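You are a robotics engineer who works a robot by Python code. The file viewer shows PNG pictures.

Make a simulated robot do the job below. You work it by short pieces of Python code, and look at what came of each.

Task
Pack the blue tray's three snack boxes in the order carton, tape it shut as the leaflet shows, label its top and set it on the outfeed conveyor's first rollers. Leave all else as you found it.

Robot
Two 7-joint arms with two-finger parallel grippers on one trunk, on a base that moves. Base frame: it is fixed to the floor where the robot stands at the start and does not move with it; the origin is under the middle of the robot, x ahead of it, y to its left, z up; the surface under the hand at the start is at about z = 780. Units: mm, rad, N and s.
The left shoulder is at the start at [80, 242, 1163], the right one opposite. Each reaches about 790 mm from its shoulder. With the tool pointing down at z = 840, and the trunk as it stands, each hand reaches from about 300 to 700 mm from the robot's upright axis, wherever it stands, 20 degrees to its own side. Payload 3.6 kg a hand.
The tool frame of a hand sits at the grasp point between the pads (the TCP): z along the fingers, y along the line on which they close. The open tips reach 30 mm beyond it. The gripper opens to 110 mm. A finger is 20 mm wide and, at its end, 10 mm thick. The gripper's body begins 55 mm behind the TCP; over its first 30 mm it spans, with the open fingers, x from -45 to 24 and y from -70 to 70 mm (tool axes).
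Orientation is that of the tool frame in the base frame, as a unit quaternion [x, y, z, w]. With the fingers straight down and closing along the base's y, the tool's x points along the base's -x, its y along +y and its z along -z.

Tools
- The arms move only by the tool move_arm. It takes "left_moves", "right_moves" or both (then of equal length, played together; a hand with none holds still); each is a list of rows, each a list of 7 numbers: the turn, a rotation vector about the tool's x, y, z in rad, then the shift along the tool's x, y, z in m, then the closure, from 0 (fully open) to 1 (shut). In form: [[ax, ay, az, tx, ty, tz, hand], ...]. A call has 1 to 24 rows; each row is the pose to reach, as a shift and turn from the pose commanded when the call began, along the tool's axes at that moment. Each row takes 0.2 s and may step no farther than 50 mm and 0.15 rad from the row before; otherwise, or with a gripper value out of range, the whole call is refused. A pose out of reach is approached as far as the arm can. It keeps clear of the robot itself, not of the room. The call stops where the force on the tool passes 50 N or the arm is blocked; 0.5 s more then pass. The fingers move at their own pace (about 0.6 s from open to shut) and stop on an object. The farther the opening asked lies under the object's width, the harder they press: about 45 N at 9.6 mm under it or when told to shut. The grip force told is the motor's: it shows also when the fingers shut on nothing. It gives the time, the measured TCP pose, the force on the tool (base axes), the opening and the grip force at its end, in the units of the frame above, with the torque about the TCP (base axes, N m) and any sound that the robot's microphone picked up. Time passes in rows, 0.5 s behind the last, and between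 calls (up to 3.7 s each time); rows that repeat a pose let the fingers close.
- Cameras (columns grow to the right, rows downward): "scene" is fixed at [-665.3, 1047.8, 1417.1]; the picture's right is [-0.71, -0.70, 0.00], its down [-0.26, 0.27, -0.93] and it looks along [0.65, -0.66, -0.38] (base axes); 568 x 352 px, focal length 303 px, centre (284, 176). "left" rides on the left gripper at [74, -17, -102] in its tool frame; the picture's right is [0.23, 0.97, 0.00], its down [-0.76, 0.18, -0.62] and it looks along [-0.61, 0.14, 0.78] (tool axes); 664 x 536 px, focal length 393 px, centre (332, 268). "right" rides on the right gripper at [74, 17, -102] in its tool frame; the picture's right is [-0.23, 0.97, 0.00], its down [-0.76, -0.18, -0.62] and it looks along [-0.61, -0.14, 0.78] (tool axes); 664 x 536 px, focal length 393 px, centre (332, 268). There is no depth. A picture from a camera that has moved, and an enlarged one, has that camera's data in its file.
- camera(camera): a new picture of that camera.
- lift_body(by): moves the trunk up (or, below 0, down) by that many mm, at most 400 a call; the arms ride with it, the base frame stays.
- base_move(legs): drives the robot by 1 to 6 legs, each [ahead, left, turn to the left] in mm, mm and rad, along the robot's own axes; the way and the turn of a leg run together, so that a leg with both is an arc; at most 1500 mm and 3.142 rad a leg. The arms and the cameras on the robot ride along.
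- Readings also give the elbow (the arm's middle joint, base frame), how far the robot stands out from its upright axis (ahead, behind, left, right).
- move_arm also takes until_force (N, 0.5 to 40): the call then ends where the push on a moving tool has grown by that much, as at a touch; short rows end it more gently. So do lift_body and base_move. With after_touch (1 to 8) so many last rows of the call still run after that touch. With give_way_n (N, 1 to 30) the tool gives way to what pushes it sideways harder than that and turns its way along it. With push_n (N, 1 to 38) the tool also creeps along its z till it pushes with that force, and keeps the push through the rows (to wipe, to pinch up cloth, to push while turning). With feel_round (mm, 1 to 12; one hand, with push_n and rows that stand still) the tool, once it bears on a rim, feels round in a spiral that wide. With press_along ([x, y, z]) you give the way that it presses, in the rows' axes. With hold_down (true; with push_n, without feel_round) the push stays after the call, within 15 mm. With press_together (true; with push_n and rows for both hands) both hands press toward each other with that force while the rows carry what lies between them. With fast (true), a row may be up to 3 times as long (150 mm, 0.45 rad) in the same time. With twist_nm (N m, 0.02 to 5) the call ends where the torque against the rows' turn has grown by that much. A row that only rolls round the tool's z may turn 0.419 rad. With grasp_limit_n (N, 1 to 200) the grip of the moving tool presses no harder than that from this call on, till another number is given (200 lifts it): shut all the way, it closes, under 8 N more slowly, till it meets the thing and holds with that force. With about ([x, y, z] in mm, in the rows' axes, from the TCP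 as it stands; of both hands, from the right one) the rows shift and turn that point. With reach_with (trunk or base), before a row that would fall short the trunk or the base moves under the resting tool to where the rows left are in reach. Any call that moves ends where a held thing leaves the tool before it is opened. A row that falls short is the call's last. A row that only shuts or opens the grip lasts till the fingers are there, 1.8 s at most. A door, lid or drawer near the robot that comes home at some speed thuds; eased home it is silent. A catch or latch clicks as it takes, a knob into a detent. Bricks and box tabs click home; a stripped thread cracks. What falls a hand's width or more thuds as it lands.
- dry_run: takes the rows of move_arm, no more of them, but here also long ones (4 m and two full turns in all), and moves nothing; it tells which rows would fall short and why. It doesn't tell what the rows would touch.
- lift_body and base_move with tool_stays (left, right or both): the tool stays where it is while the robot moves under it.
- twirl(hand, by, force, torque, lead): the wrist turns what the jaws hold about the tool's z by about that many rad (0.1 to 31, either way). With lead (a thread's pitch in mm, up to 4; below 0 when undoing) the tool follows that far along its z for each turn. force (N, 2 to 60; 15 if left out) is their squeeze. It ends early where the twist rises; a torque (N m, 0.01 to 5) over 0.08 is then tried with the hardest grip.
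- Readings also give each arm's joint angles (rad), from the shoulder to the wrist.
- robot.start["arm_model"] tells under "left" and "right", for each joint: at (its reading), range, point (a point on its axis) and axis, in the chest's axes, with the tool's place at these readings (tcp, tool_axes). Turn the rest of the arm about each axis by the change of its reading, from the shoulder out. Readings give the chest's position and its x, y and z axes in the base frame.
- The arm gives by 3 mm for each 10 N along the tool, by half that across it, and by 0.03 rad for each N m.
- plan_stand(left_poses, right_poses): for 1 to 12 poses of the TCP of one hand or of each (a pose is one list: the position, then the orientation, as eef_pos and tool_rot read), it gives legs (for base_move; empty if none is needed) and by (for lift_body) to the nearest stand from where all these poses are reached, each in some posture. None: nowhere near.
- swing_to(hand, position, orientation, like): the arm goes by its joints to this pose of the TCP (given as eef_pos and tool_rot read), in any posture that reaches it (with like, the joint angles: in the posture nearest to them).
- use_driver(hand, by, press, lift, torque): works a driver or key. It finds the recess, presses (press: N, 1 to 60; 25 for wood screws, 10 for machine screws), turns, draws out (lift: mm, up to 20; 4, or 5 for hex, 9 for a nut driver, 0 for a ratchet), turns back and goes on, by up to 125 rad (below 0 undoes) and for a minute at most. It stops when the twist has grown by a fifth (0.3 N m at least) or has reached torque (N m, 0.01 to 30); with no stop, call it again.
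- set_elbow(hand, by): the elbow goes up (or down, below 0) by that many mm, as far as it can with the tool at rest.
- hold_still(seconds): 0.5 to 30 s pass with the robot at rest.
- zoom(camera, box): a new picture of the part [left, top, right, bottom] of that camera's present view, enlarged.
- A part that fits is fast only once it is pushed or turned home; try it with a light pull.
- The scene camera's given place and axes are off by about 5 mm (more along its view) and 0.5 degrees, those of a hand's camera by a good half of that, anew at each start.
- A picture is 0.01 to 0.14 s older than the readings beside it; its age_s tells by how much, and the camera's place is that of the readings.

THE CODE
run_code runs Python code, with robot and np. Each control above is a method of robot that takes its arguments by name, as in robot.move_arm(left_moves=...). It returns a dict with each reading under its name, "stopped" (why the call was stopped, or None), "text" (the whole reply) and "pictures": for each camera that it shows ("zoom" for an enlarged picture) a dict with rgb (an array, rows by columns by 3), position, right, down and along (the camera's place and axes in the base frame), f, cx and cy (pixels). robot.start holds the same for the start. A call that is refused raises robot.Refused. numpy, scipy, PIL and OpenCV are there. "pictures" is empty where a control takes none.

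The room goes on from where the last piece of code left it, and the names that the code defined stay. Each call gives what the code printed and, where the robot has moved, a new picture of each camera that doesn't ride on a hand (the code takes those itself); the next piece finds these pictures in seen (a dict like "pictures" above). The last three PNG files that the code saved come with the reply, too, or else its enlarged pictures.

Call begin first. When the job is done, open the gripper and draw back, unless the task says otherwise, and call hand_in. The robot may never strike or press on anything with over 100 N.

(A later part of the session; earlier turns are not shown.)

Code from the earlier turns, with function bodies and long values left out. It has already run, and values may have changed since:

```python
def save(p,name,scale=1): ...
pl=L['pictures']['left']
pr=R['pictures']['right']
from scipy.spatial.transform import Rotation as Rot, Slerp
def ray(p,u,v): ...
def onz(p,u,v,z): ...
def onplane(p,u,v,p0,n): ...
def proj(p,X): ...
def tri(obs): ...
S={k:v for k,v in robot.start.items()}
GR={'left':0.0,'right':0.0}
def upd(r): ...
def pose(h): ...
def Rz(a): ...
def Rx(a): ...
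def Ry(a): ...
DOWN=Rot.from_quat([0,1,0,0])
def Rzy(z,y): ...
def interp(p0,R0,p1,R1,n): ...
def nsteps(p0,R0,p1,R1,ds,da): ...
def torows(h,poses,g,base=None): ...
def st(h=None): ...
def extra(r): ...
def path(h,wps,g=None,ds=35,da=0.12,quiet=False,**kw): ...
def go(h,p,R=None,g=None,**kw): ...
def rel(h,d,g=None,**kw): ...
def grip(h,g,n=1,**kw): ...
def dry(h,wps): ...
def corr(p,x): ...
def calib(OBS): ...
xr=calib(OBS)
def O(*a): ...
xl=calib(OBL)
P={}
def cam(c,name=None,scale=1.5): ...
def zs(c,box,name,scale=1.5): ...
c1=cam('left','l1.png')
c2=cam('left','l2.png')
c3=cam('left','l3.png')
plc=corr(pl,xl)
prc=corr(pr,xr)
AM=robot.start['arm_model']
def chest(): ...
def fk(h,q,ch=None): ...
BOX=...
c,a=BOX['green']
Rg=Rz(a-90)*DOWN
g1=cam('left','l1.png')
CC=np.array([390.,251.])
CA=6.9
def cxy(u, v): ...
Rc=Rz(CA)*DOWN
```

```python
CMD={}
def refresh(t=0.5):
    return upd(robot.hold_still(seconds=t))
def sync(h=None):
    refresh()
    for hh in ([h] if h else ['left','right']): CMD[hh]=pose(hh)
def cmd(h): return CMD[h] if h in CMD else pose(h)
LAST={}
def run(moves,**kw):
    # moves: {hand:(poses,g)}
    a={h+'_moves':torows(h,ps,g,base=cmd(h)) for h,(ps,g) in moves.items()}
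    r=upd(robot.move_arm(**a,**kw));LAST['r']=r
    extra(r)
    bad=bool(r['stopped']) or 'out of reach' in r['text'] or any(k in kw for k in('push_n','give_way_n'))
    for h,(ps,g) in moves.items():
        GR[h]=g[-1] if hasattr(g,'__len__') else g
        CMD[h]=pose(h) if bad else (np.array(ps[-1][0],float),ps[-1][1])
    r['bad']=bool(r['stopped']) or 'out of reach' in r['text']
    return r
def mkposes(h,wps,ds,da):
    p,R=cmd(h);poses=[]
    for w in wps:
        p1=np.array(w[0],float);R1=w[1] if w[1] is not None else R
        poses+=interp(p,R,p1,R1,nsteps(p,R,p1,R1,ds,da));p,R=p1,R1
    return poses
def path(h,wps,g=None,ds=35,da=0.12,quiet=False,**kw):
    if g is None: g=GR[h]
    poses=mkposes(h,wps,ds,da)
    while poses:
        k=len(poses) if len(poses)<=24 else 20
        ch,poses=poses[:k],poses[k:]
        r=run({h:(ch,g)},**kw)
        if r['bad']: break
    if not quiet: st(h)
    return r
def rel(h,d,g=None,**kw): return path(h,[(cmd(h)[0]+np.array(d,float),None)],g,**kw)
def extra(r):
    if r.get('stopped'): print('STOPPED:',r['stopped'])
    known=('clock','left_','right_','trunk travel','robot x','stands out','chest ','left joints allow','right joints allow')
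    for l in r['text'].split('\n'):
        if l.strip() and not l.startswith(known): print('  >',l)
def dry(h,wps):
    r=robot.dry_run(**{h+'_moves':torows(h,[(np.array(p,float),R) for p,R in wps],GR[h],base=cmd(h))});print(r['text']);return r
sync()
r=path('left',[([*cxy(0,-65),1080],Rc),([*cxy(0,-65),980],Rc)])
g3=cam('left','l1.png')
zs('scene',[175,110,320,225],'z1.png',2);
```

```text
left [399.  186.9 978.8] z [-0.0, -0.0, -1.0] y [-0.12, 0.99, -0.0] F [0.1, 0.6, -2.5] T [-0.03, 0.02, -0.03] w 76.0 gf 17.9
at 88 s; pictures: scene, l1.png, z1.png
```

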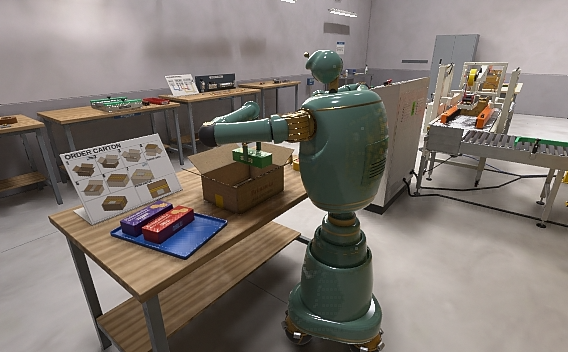

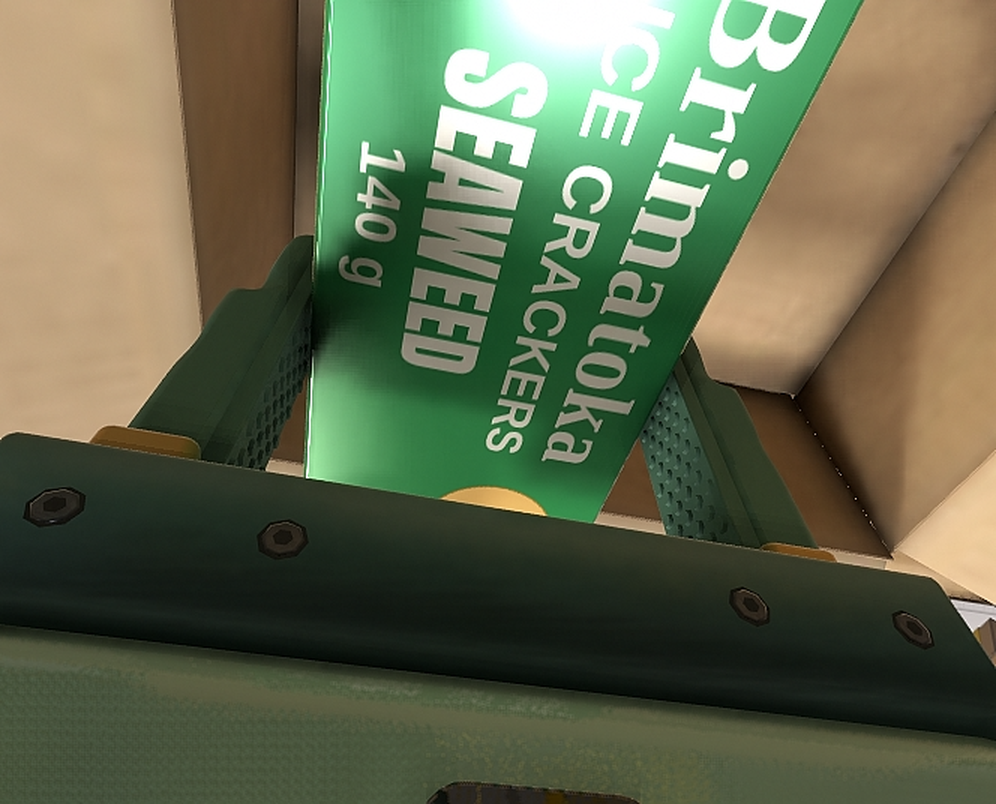

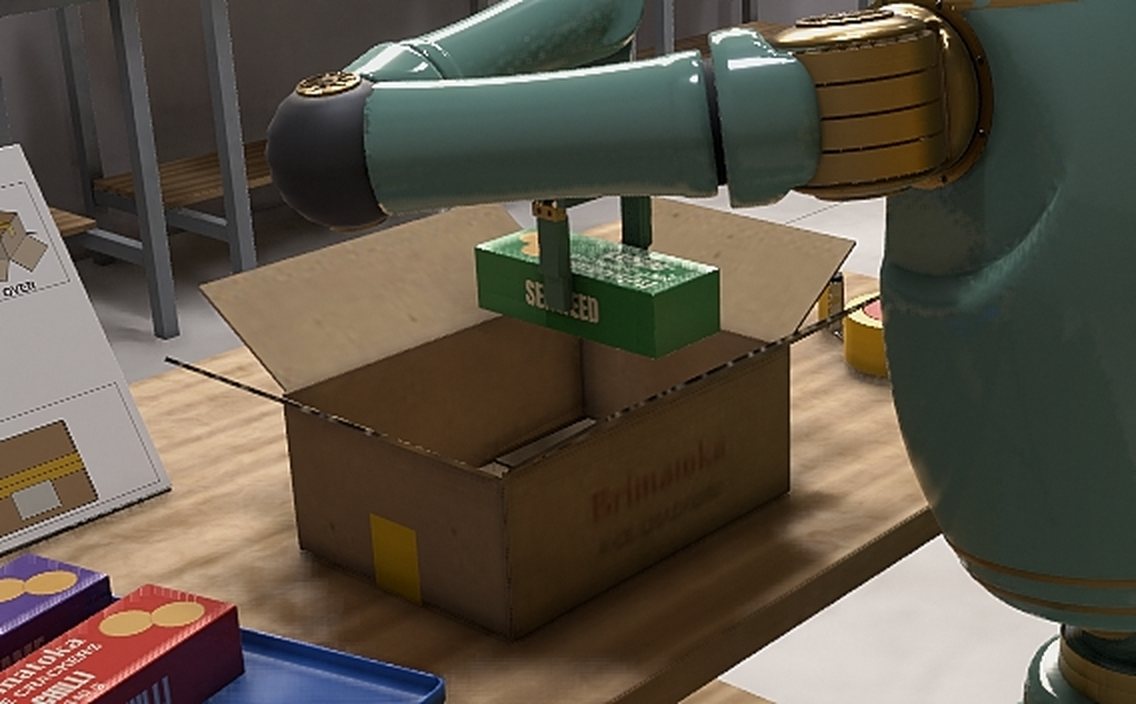

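```python
print(S['left_elbow'])
r=go('left',[*cxy(0,-65),900],Rc,until_force=5);print(S['left_elbow'])
r=go('left',[*cxy(0,-65),855],Rc,until_force=5);print(S['left_elbow'])
r=go('left',[*cxy(0,-65),828],Rc,until_force=3,ds=3);print(S['left_elbow'])
zs('scene',[175,110,320,225],'z1.png',2);
```

```text
[308.9, 460.4, 1131.2]
left [399.4 186.1 902. ] z [-0.0, -0.0, -1.0] y [-0.12, 0.99, -0.0] F [0.8, -0.8, -2.0] T [-0.01, 0.03, 0.0] w 76.0 gf 17.9
[291.9, 455.6, 1079.5]
left [396.8 184.8 857.3] z [-0.0, -0.0, -1.0] y [-0.12, 0.99, -0.0] F [-0.3, 0.2, -1.3] T [0.0, 0.03, 0.03] w 76.0 gf 18.1
[285.8, 454.0, 1047.2]
STOPPED: stopped in row 7 (left hand): the force on the tool changed by as much as was asked; the commanded pose now lies on the row's line, as far along as the tool got
  > stopped in row 7 (left hand): the force on the tool changed by as much as was asked; the commanded pose now lies on the row's line, as far along as the tool got
left [398.4 187.5 839.7] z [-0.0, -0.0, -1.0] y [-0.12, 0.99, -0.0] F [-1.0, 0.1, -1.6] T [0.0, -0.02, -0.02] w 76.0 gf 17.7
[280.5, 450.0, 1042.2]
at 98 s; pictures: scene, z1.png
```

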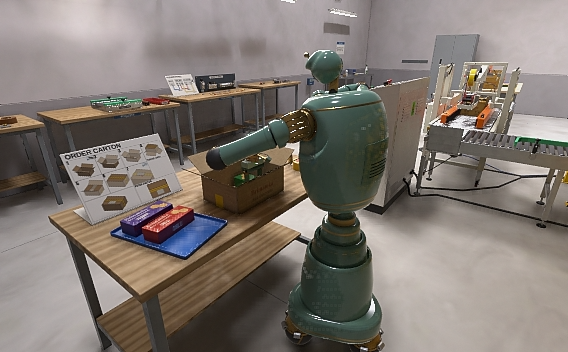

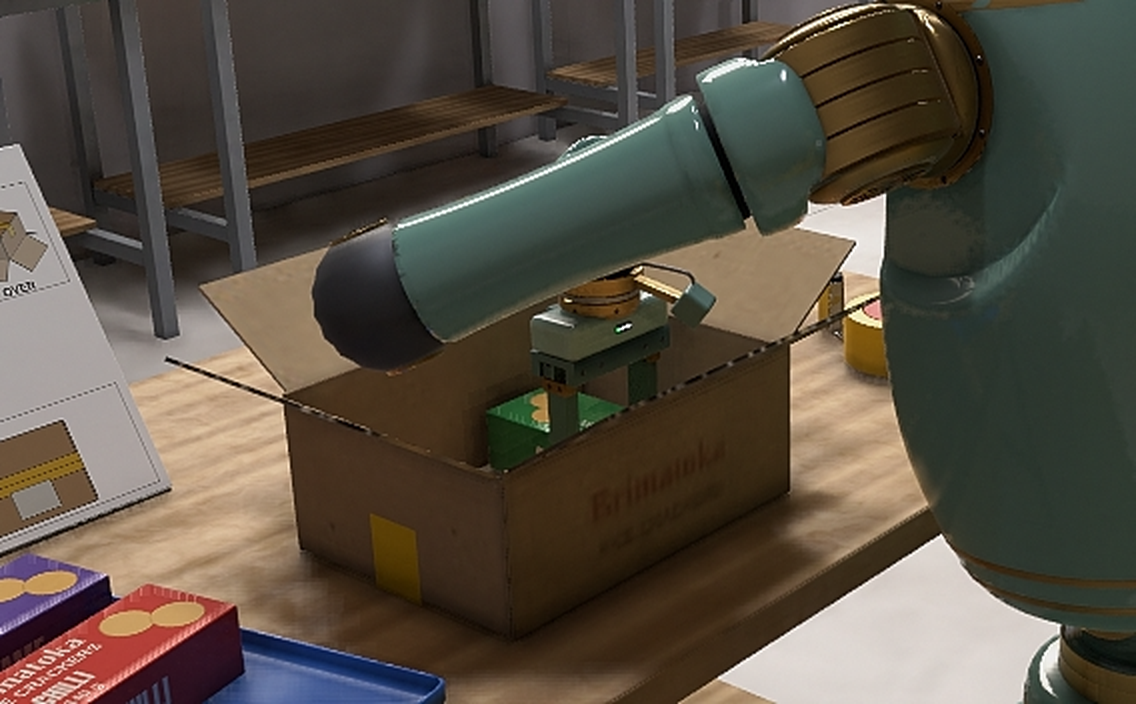

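```python
r=go('left',[*cxy(0,-75),841],Rc,until_force=4,ds=4)
r=go('left',[*cxy(0,-75),838.5],Rc,ds=4)
r=grip('left',0.18,n=2)
r=go('left',[*cxy(0,-72),900],Rc)
r=go('left',[*cxy(0,-60),1050],Rc)
g4=cam('left','l1.png')
c,a=BOX['red'];Rg=Rz(a-90)*DOWN
r=path('left',[([*c,1060],Rg),([*c,930],Rg)],g=0.1)
g1=cam('left','l2.png')
print(proj(g1,[P['red_fr'],P['red_nr']])*1.5)
```

```text
left [398.2 176.7 840.4] z [-0.0, -0.0, -1.0] y [-0.12, 0.99, -0.0] F [0.0, 0.2, -2.0] T [0.0, -0.02, -0.02] w 76.0 gf 17.9
left [398.4 176.1 838.2] z [-0.0, -0.0, -1.0] y [-0.12, 0.99, -0.0] F [-0.8, 0.2, 1.9] T [0.07, 0.18, -0.02] w 76.0 gf 18.4
left [399.2 175.2 837.9] z [-0.0, -0.0, -1.0] y [-0.13, 0.99, 0.0] F [-0.2, -0.9, 0.0] T [-0.01, 0.03, 0.0] w 89.7 gf 0.1
left [398.5 180.7 898.5] z [-0.0, -0.0, -1.0] y [-0.13, 0.99, 0.0] F [-1.0, -0.4, 0.7] T [-0.01, 0.03, 0.0] w 89.7 gf 0.1
left [ 396.6  190.3 1048.9] z [-0.0, -0.0, -1.0] y [-0.13, 0.99, 0.0] F [-0.6, 0.3, -0.4] T [-0.03, 0.03, 0.02] w 89.7 gf 0.1
left [343.2 650.4 930.1] z [0.0, 0.0, -1.0] y [0.93, 0.36, 0.0] F [0.0, -1.3, 1.2] T [-0.01, 0.01, -0.02] w 98.9 gf 0.0
[[526.2 439.6]
 [355.3 411.4]]
at 111 s; pictures: scene, l1.png, l2.png
```

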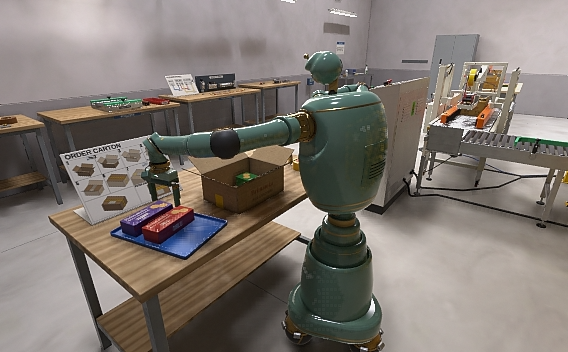

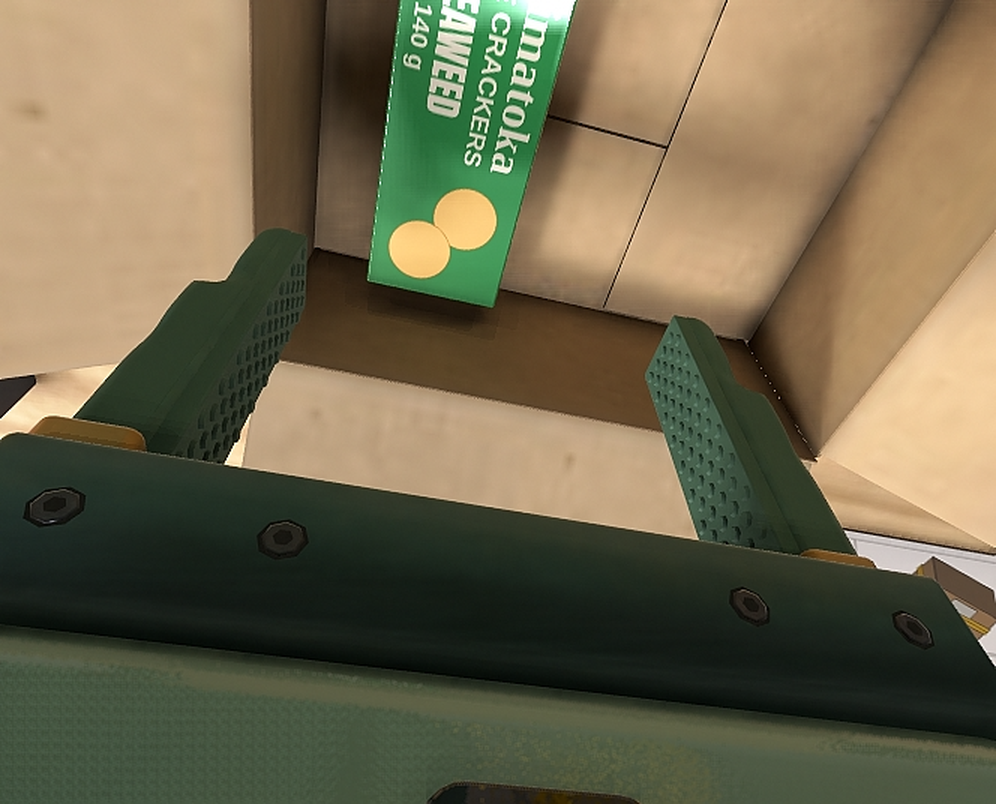

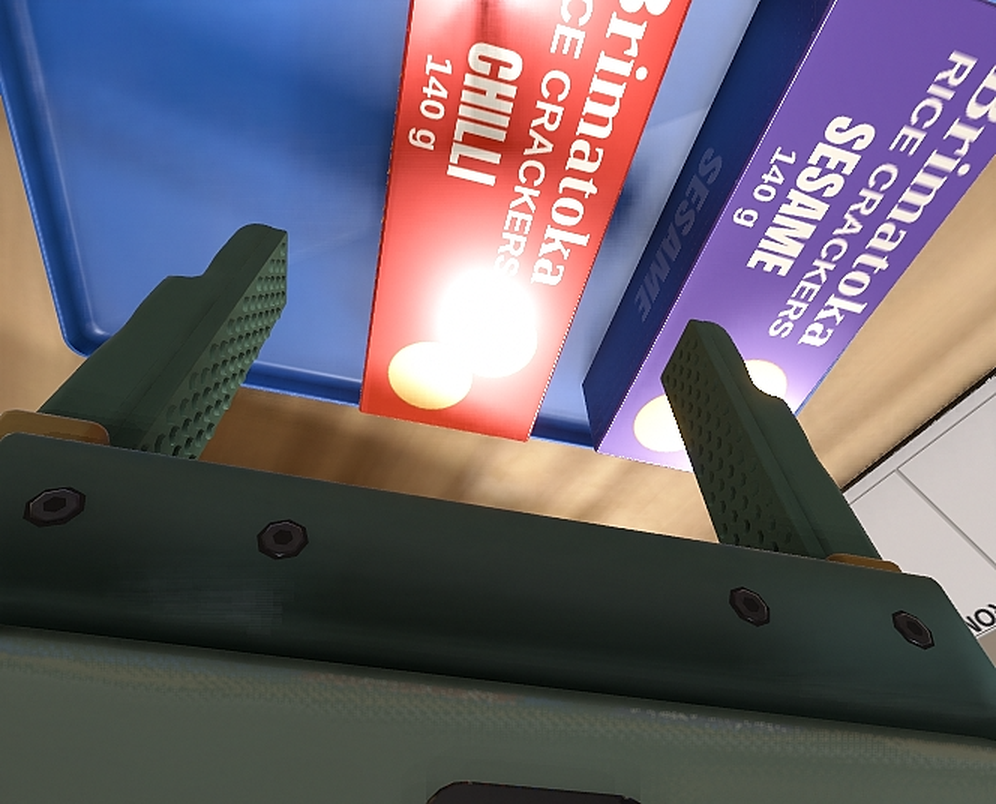

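```python
def pickbox(name):
    c,a=BOX[name];Rg=Rz(a-90)*DOWN
    sync('left')
    go('left',[*c,870],Rg,g=0.1,quiet=True)
    r=go('left',[*c,838],Rg,g=0.1,until_force=6)
    if r['bad']: return False
    grip('left',1.0,grasp_limit_n=20)
    go('left',[*c,900],Rg,quiet=True)
    go('left',[*c,1080],Rg)
    return 70<S['left_grip_width']<80
def over(v):
    path('left',[([*cxy(0,v),1080],Rc),([*cxy(0,v),980],Rc)],quiet=True)
    sync('left');print(S['left_elbow'])
    if S['left_elbow'][2]<1140:
        upd(robot.set_elbow(hand='left',by=60));print(S['left_elbow']);sync('left')
    r=go('left',[*cxy(0,v),900],Rc,until_force=5)
    if r['bad']: return False
    r=go('left',[*cxy(0,v),843],Rc,until_force=4);print(S['left_elbow'])
    return not r['bad']
if pickbox('red'):
    ok=over(25)
    zs('scene',[175,110,320,225],'z1.png',2);
    cam('left','l1.png')
```

```text
left [345.7 646.6 837.9] z [0.0, -0.0, -1.0] y [0.93, 0.36, 0.0] F [-0.8, -0.6, -0.9] T [0.02, -0.01, -0.01] w 98.9 gf 0.0
left [345.7 646.9 838.3] z [0.0, -0.0, -1.0] y [0.93, 0.36, -0.0] F [1.8, 2.8, 1.7] T [0.01, -0.02, 0.01] w 75.9 gf 18.3
STOPPED: stopped in row 2 (left hand): the held thing left the tool; the commanded pose is now the measured one
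  > stopped in row 2 (left hand): the held thing left the tool; the commanded pose is now the measured one
left [ 344.3  650.  1081. ] z [0.0, 0.01, -1.0] y [0.93, 0.36, 0.0] F [0.5, 0.7, -0.1] T [-0.01, 0.01, 0.03] w 7.6 gf 0.1
at 122 s; pictures: scene
```

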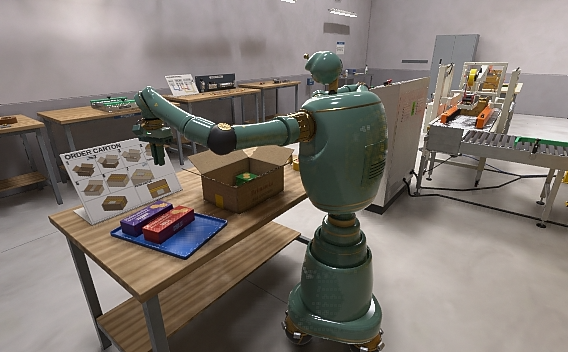

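```python
c,a=BOX['red'];Rg=Rz(a-90)*DOWN
r=go('left',[*c,960],Rg,g=0.0)
sync()
g1=cam('left','l2.png')
print(proj(g1,[P['red_fr'],P['red_nr']])*1.5)
zs('scene',[100,180,240,270],'z3.png',2);
```

```text
left [348.3 649.9 960.4] z [-0.0, -0.0, -1.0] y [0.93, 0.36, -0.0] F [-0.2, -0.5, 0.7] T [0.02, 0.04, -0.01] w 109.7 gf 0.0
[[517.3 391.4]
 [359.5 363. ]]
at 126 s; pictures: scene, l2.png, z3.png
```

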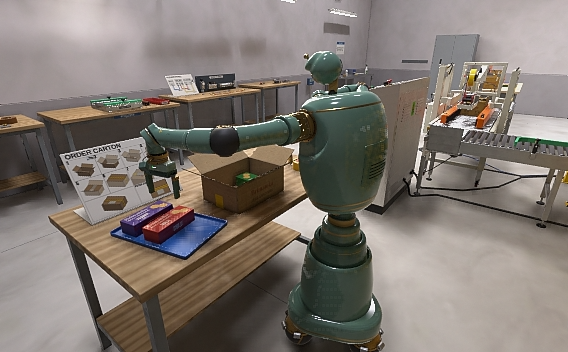

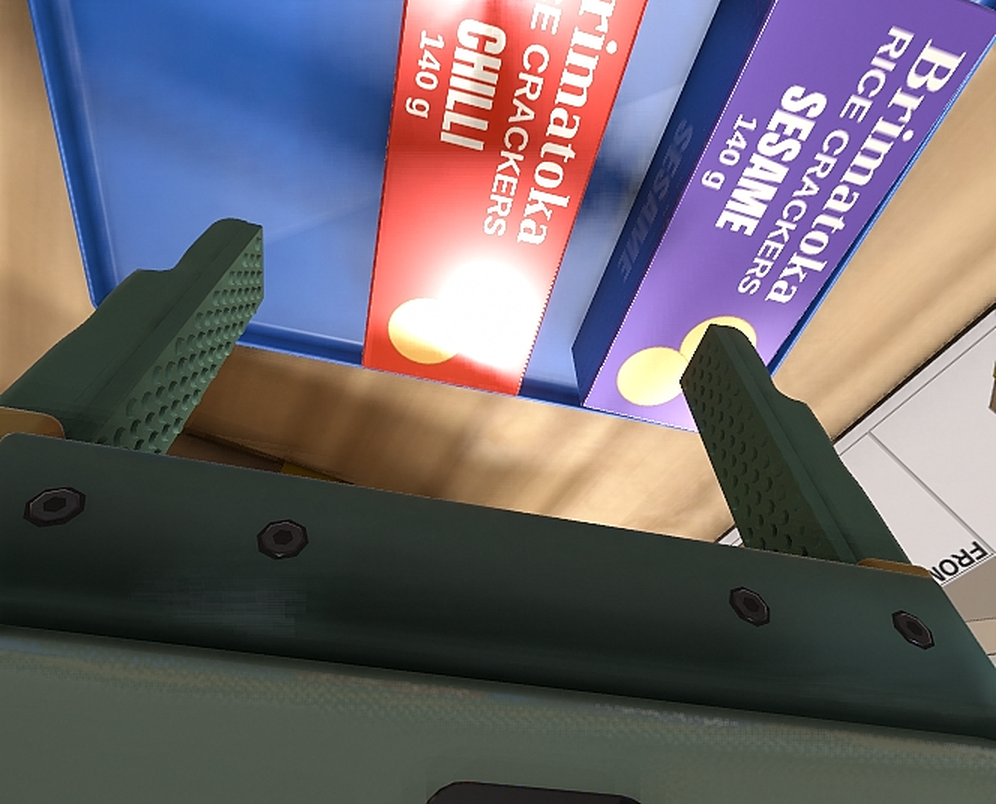

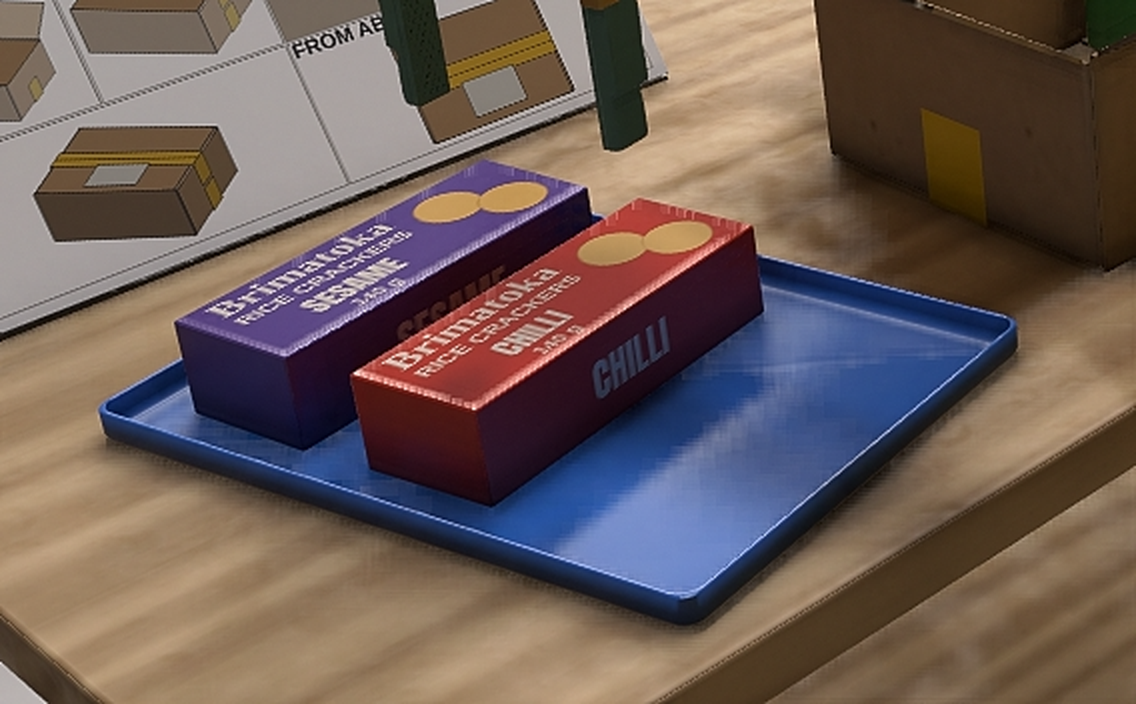

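```python
go('left',[*c,870],Rg,g=0.1,quiet=True)
r=go('left',[*c,834],Rg,g=0.1,until_force=6)
grip('left',1.0,n=2,grasp_limit_n=28)
refresh(1);st('left')
r=rel('left',[0,0,8],ds=2)
refresh(1);st('left')
zs('scene',[100,180,240,270],'z3.png',2);cam('left','l2.png');
```

```text
left [345.8 650.4 833.9] z [0.0, 0.0, -1.0] y [0.93, 0.36, 0.0] F [-0.1, 0.4, 0.8] T [-0.02, 0.02, 0.0] w 98.9 gf 0.1
left [346.  649.4 832.6] z [-0.0, 0.0, -1.0] y [0.93, 0.36, 0.0] F [-0.8, -0.2, -0.2] T [0.05, -0.03, -0.02] w 75.5 gf 27.3
left [345.9 649.5 832.6] z [-0.0, 0.0, -1.0] y [0.93, 0.36, 0.0] F [-0.5, -0.3, -0.3] T [-0.03, 0.02, -0.02] w 75.5 gf 27.4
left [345.2 648.6 841. ] z [-0.0, 0.0, -1.0] y [0.93, 0.36, 0.0] F [-0.6, -0.4, -2.2] T [0.02, -0.05, 0.0] w 75.5 gf 27.7
left [345.1 648.7 840.6] z [-0.0, 0.0, -1.0] y [0.93, 0.36, 0.0] F [0.7, -1.3, -2.6] T [0.0, -0.03, -0.01] w 75.5 gf 27.4
at 137 s; pictures: scene, z3.png, l2.png
```

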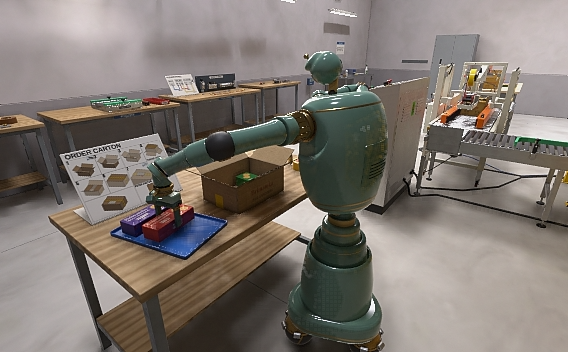

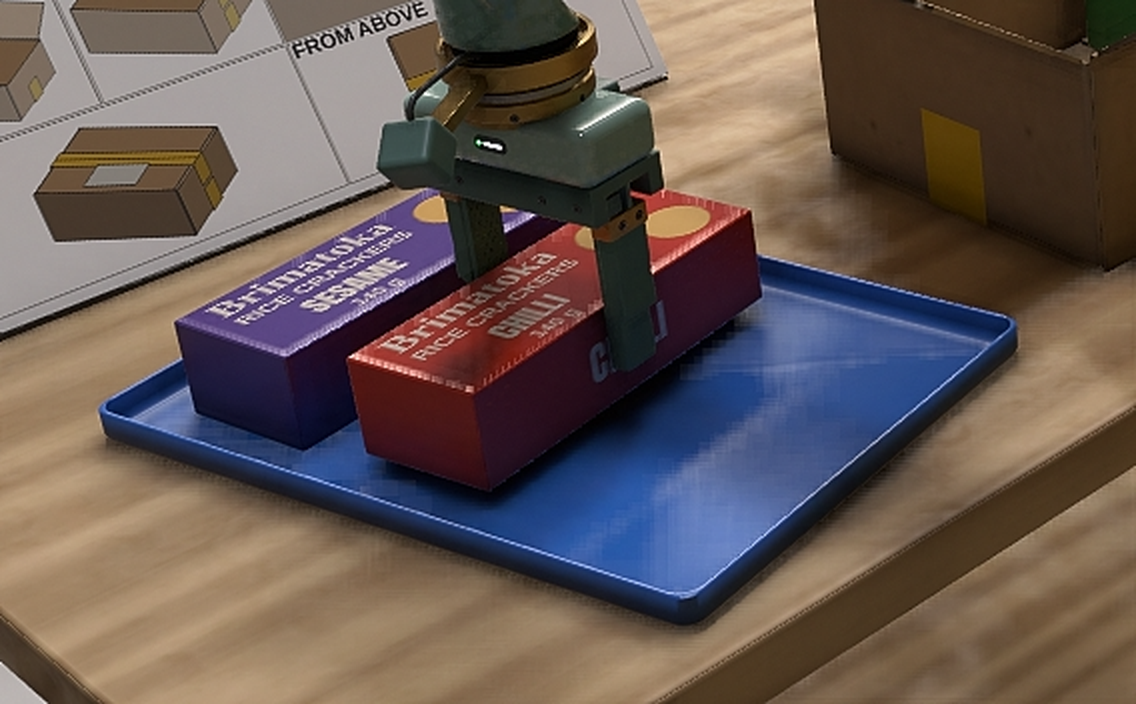

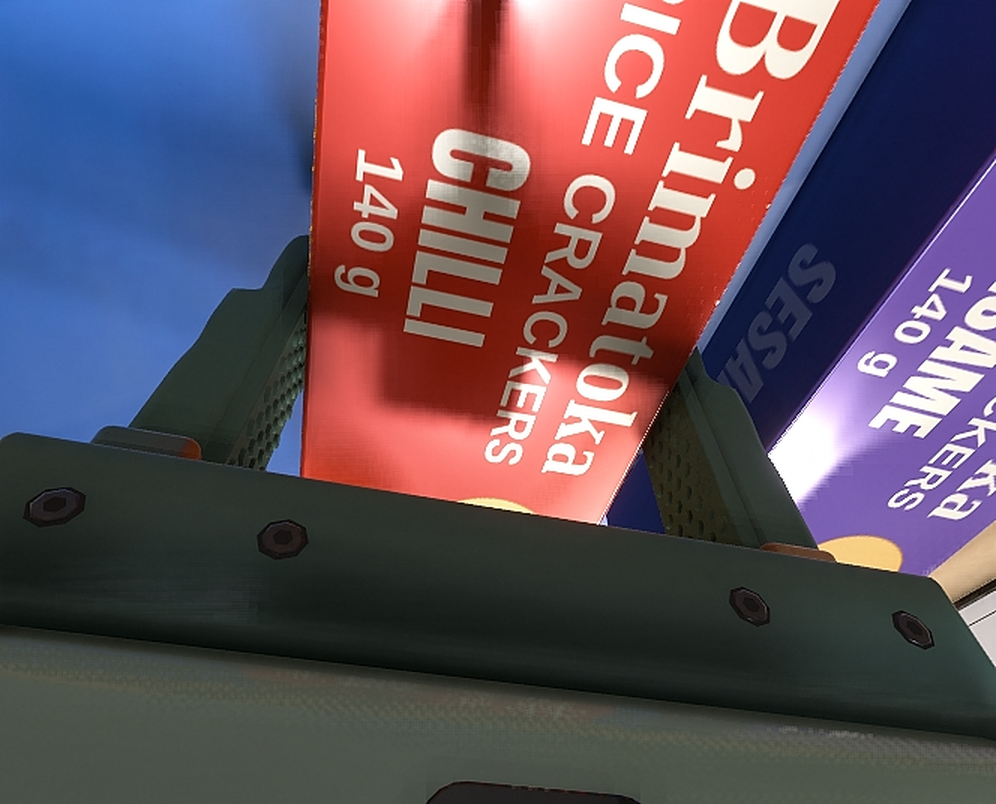

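```python
r=go('left',[*c,880],Rg,ds=12)
if not r['bad']: r=go('left',[*c,1075],Rg,ds=28)
def over(v,zf):
    r=path('left',[([*cxy(0,v),1075],Rc),([*cxy(0,v),980],Rc)],quiet=True,ds=28,da=0.1)
    if r['bad']: return False
    sync('left');print(S['left_elbow'])
    if S['left_elbow'][2]<1140:
        upd(robot.set_elbow(hand='left',by=60));print(S['left_elbow']);sync('left')
    r=go('left',[*cxy(0,v),900],Rc,until_force=5)
    if r['bad']: return False
    r=go('left',[*cxy(0,v),zf],Rc,until_force=4);print(S['left_elbow'])
    return not r['bad']
if not r['bad']:
    ok=over(25,840)
zs('scene',[175,110,320,225],'z1.png',2);
cam('left','l1.png');
```

```text
left [345.4 649.9 878.5] z [0.0, 0.0, -1.0] y [0.93, 0.36, 0.0] F [0.0, -0.3, -1.9] T [-0.02, -0.01, -0.02] w 75.5 gf 27.6
left [ 343.8  648.6 1074.5] z [0.0, 0.0, -1.0] y [0.93, 0.36, 0.0] F [0.0, 0.2, -1.8] T [-0.01, -0.01, -0.01] w 75.5 gf 27.0
[233.2, 520.5, 1129.6]
[229.0, 518.8, 1180.0]
left [387.1 274.9 900. ] z [0.0, 0.0, -1.0] y [-0.12, 0.99, 0.0] F [0.4, -0.5, -1.5] T [0.02, 0.02, 0.02] w 75.5 gf 28.0
left [385.3 274.8 841.3] z [0.0, -0.01, -1.0] y [-0.12, 0.99, -0.01] F [-0.7, -0.4, -1.1] T [0.04, -0.01, 0.01] w 75.5 gf 27.4
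[243.6, 509.0, 1128.1]
at 155 s; pictures: scene, z1.png, l1.png
```

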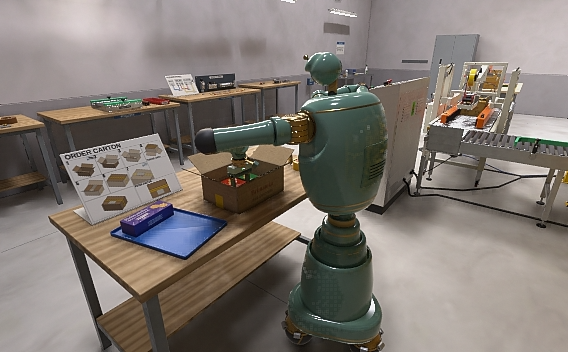

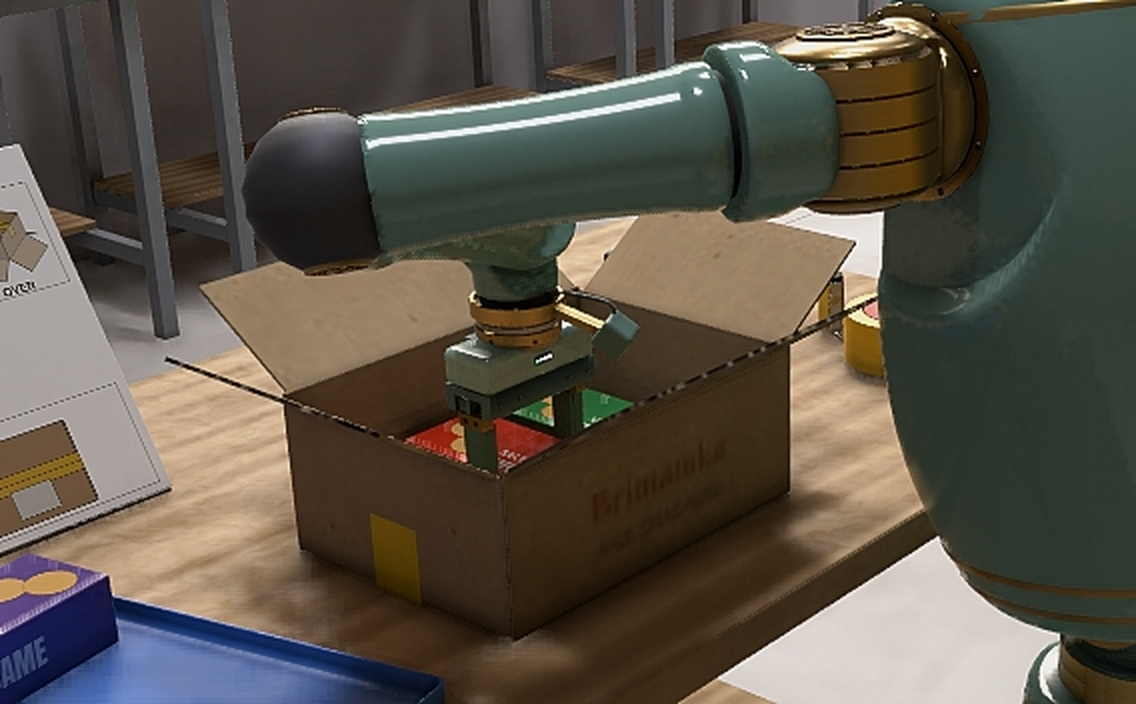

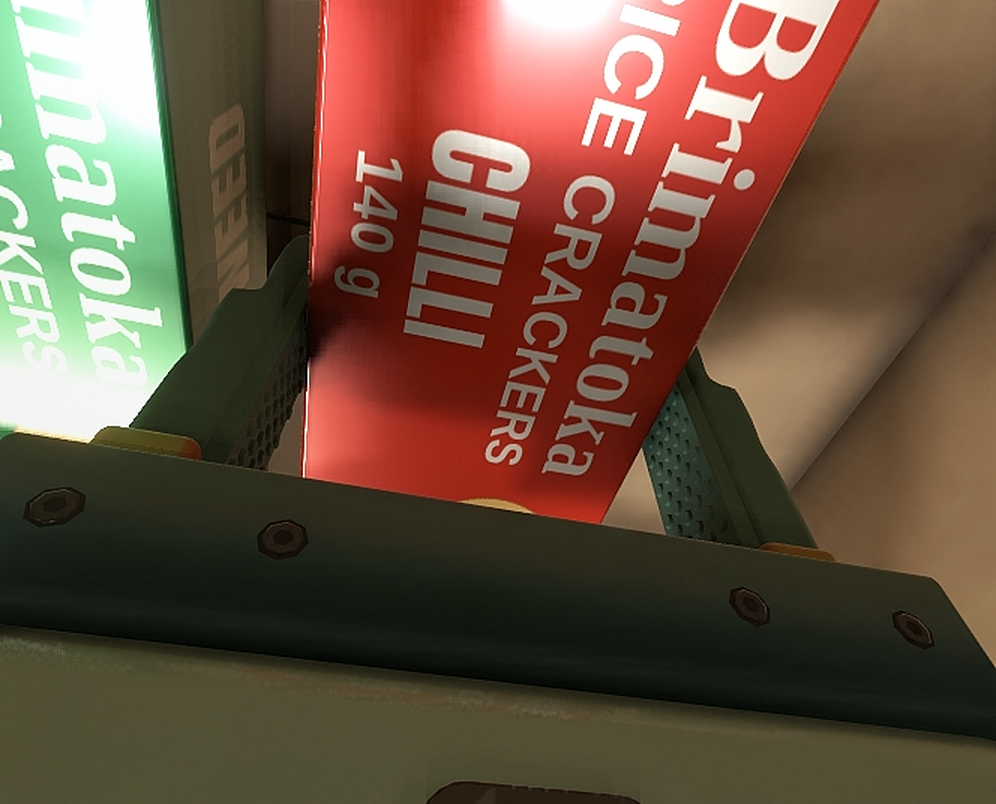

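```python
r=go('left',[*cxy(0,-16),840],Rc,until_force=4,ds=4)
r=go('left',[*cxy(0,-16),826],Rc,until_force=3,ds=2)
grip('left',0.23,n=2)
sync('left')
r=go('left',[*cxy(0,-16),880],Rc,ds=15)
r=go('left',[*cxy(0,-10),1060],Rc)
g4=cam('left','l1.png')
zs('scene',[175,110,320,225],'z1.png',2);
```

```text
left [390.8 235.9 842. ] z [-0.0, -0.01, -1.0] y [-0.12, 0.99, -0.01] F [-0.5, 0.8, -1.8] T [0.03, -0.01, -0.01] w 75.5 gf 26.8
STOPPED: stopped in row 3 (left hand): the force on the tool changed by as much as was asked; the commanded pose now lies on the row's line, as far along as the tool got
  > stopped in row 3 (left hand): the force on the tool changed by as much as was asked; the commanded pose now lies on the row's line, as far along as the tool got
left [391.4 235.2 839.7] z [0.0, -0.01, -1.0] y [-0.12, 0.99, -0.01] F [-0.3, 0.4, -0.8] T [0.02, 0.01, 0.05] w 75.5 gf 27.3
left [391.2 235.  839.1] z [0.0, -0.01, -1.0] y [-0.12, 0.99, -0.01] F [0.2, 0.0, 0.2] T [-0.04, 0.01, -0.02] w 84.5 gf 0.1
left [391.7 233.5 879. ] z [0.0, 0.0, -1.0] y [-0.12, 0.99, 0.0] F [-0.2, 0.3, 0.2] T [0.01, -0.02, 0.02] w 84.5 gf 0.0
left [ 391.4  238.5 1060.3] z [0.0, 0.0, -1.0] y [-0.12, 0.99, 0.0] F [-0.5, -1.0, -0.9] T [0.01, 0.0, 0.0] w 84.5 gf 0.1
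at 166 s; pictures: scene, l1.png, z1.png
```

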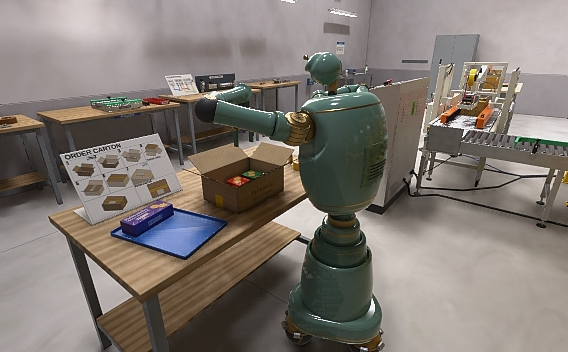

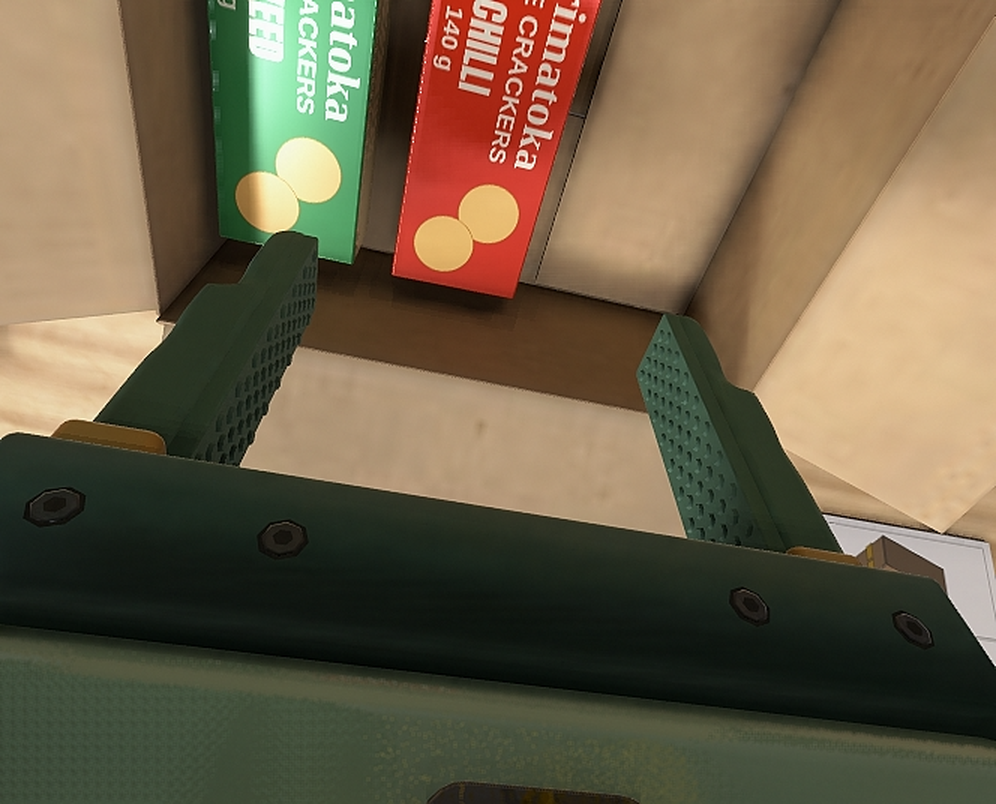

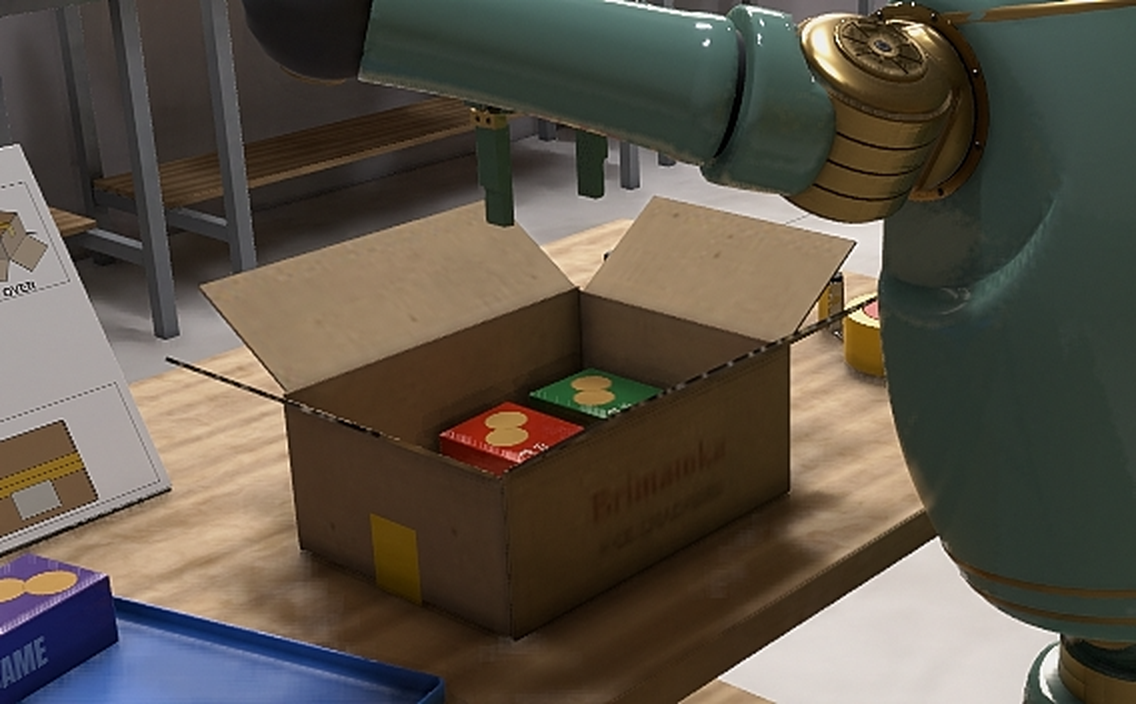

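```python
c,a=BOX['purple'];Rg=Rz(a-90)*DOWN
dry('left',[([*c,1040],Rg),([*c,835],Rg)])
r=path('left',[([380,500,1060],Rz(-30)*DOWN),([*c,1030],Rg),([*c,930],Rg)],g=0.1)
sync('left')
g1=cam('left','l2.png')
print(proj(g1,[P['pur_fr'],P['pur_nr']])*1.5)
```

```text
every row is in reach
left [446.5 687.7 933.3] z [0.0, 0.0, -1.0] y [0.95, 0.31, 0.0] F [0.0, 0.0, 0.1] T [0.03, 0.01, -0.02] w 98.8 gf 0.0
[[524.8 435.9]
 [361.5 405.4]]
at 172 s; pictures: scene, l2.png
```

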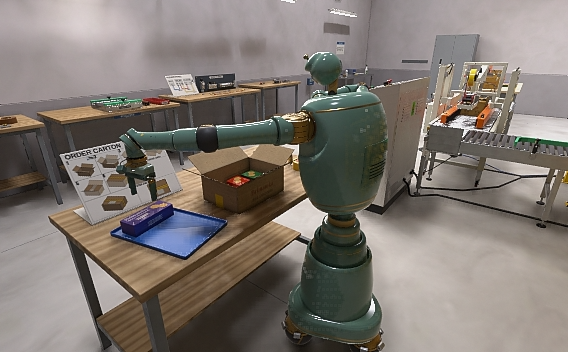

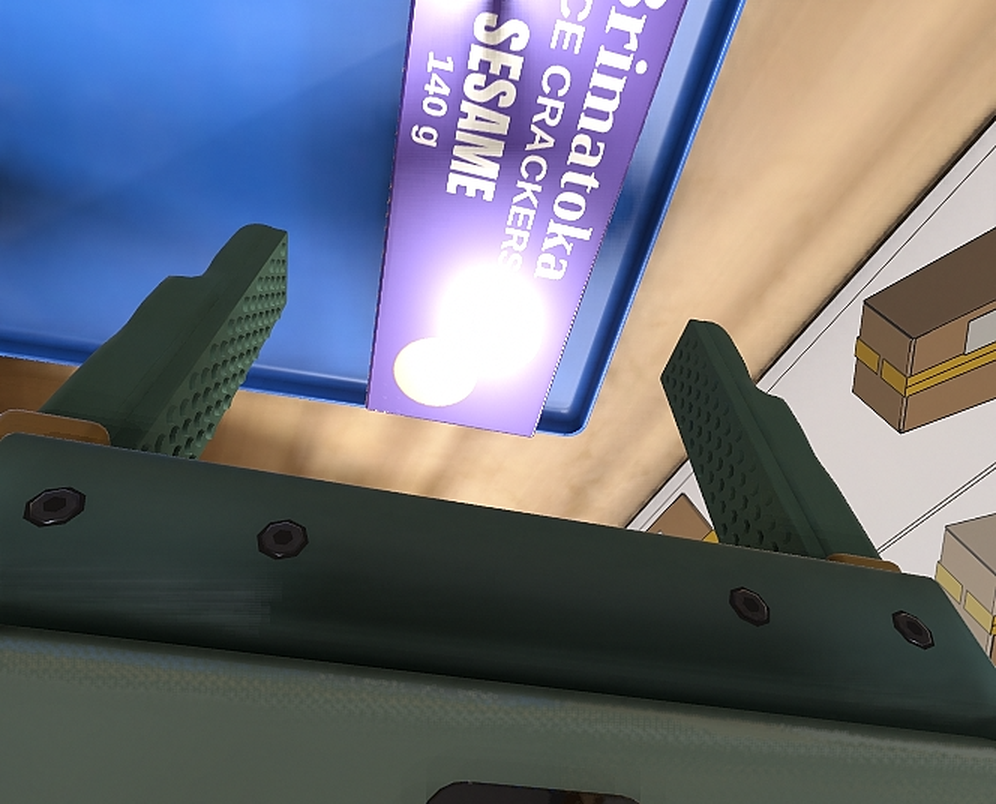

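```python
c=c+np.array([2.5,0.8])
go('left',[*c,870],Rg,g=0.1,quiet=True)
r=go('left',[*c,838],Rg,g=0.1,until_force=6)
grip('left',1.0,n=2,grasp_limit_n=28)
refresh(0.5)
r=rel('left',[0,0,8],ds=3)
if not r['bad']: r=go('left',[*c,880],Rg,ds=12)
if not r['bad']: r=go('left',[c[0]-30,c[1]-10,1075],Rg,ds=28)
if not r['bad']: ok=over(77,848)
zs('scene',[175,110,320,225],'z1.png',2);
cam('left','l1.png');
```

```text
left [451.3 688.4 837.6] z [0.0, 0.0, -1.0] y [0.95, 0.31, 0.0] F [0.4, 1.1, 0.2] T [0.02, 0.0, -0.04] w 98.8 gf 0.1
left [451.2 687.9 837.9] z [-0.0, 0.0, -1.0] y [0.95, 0.3, -0.0] F [0.7, -0.3, 0.2] T [0.09, -0.02, 0.01] w 75.5 gf 27.2
left [450.4 687.5 846.6] z [-0.01, 0.0, -1.0] y [0.95, 0.3, -0.01] F [-0.1, 0.8, -1.0] T [0.04, 0.01, -0.01] w 75.5 gf 27.0
left [449.5 688.5 878.8] z [-0.01, 0.0, -1.0] y [0.95, 0.3, -0.01] F [0.1, -0.1, -1.9] T [0.01, 0.01, 0.02] w 75.5 gf 26.9
left [ 421.7  677.1 1075.4] z [-0.0, 0.0, -1.0] y [0.95, 0.3, -0.0] F [0.2, -0.4, -1.8] T [0.01, 0.0, 0.0] w 75.5 gf 27.3
[183.4, 537.0, 1179.0]
left [380.9 329.3 900.7] z [-0.0, 0.0, -1.0] y [-0.12, 0.99, 0.0] F [-0.7, -0.4, -1.5] T [0.0, 0.0, 0.0] w 75.5 gf 27.7
left [382.9 328.7 847.3] z [-0.0, 0.0, -1.0] y [-0.12, 0.99, 0.0] F [-0.1, 0.4, -1.6] T [0.0, 0.02, 0.01] w 75.5 gf 26.7
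[202.8, 531.1, 1139.3]
at 195 s; pictures: scene, z1.png, l1.png
```

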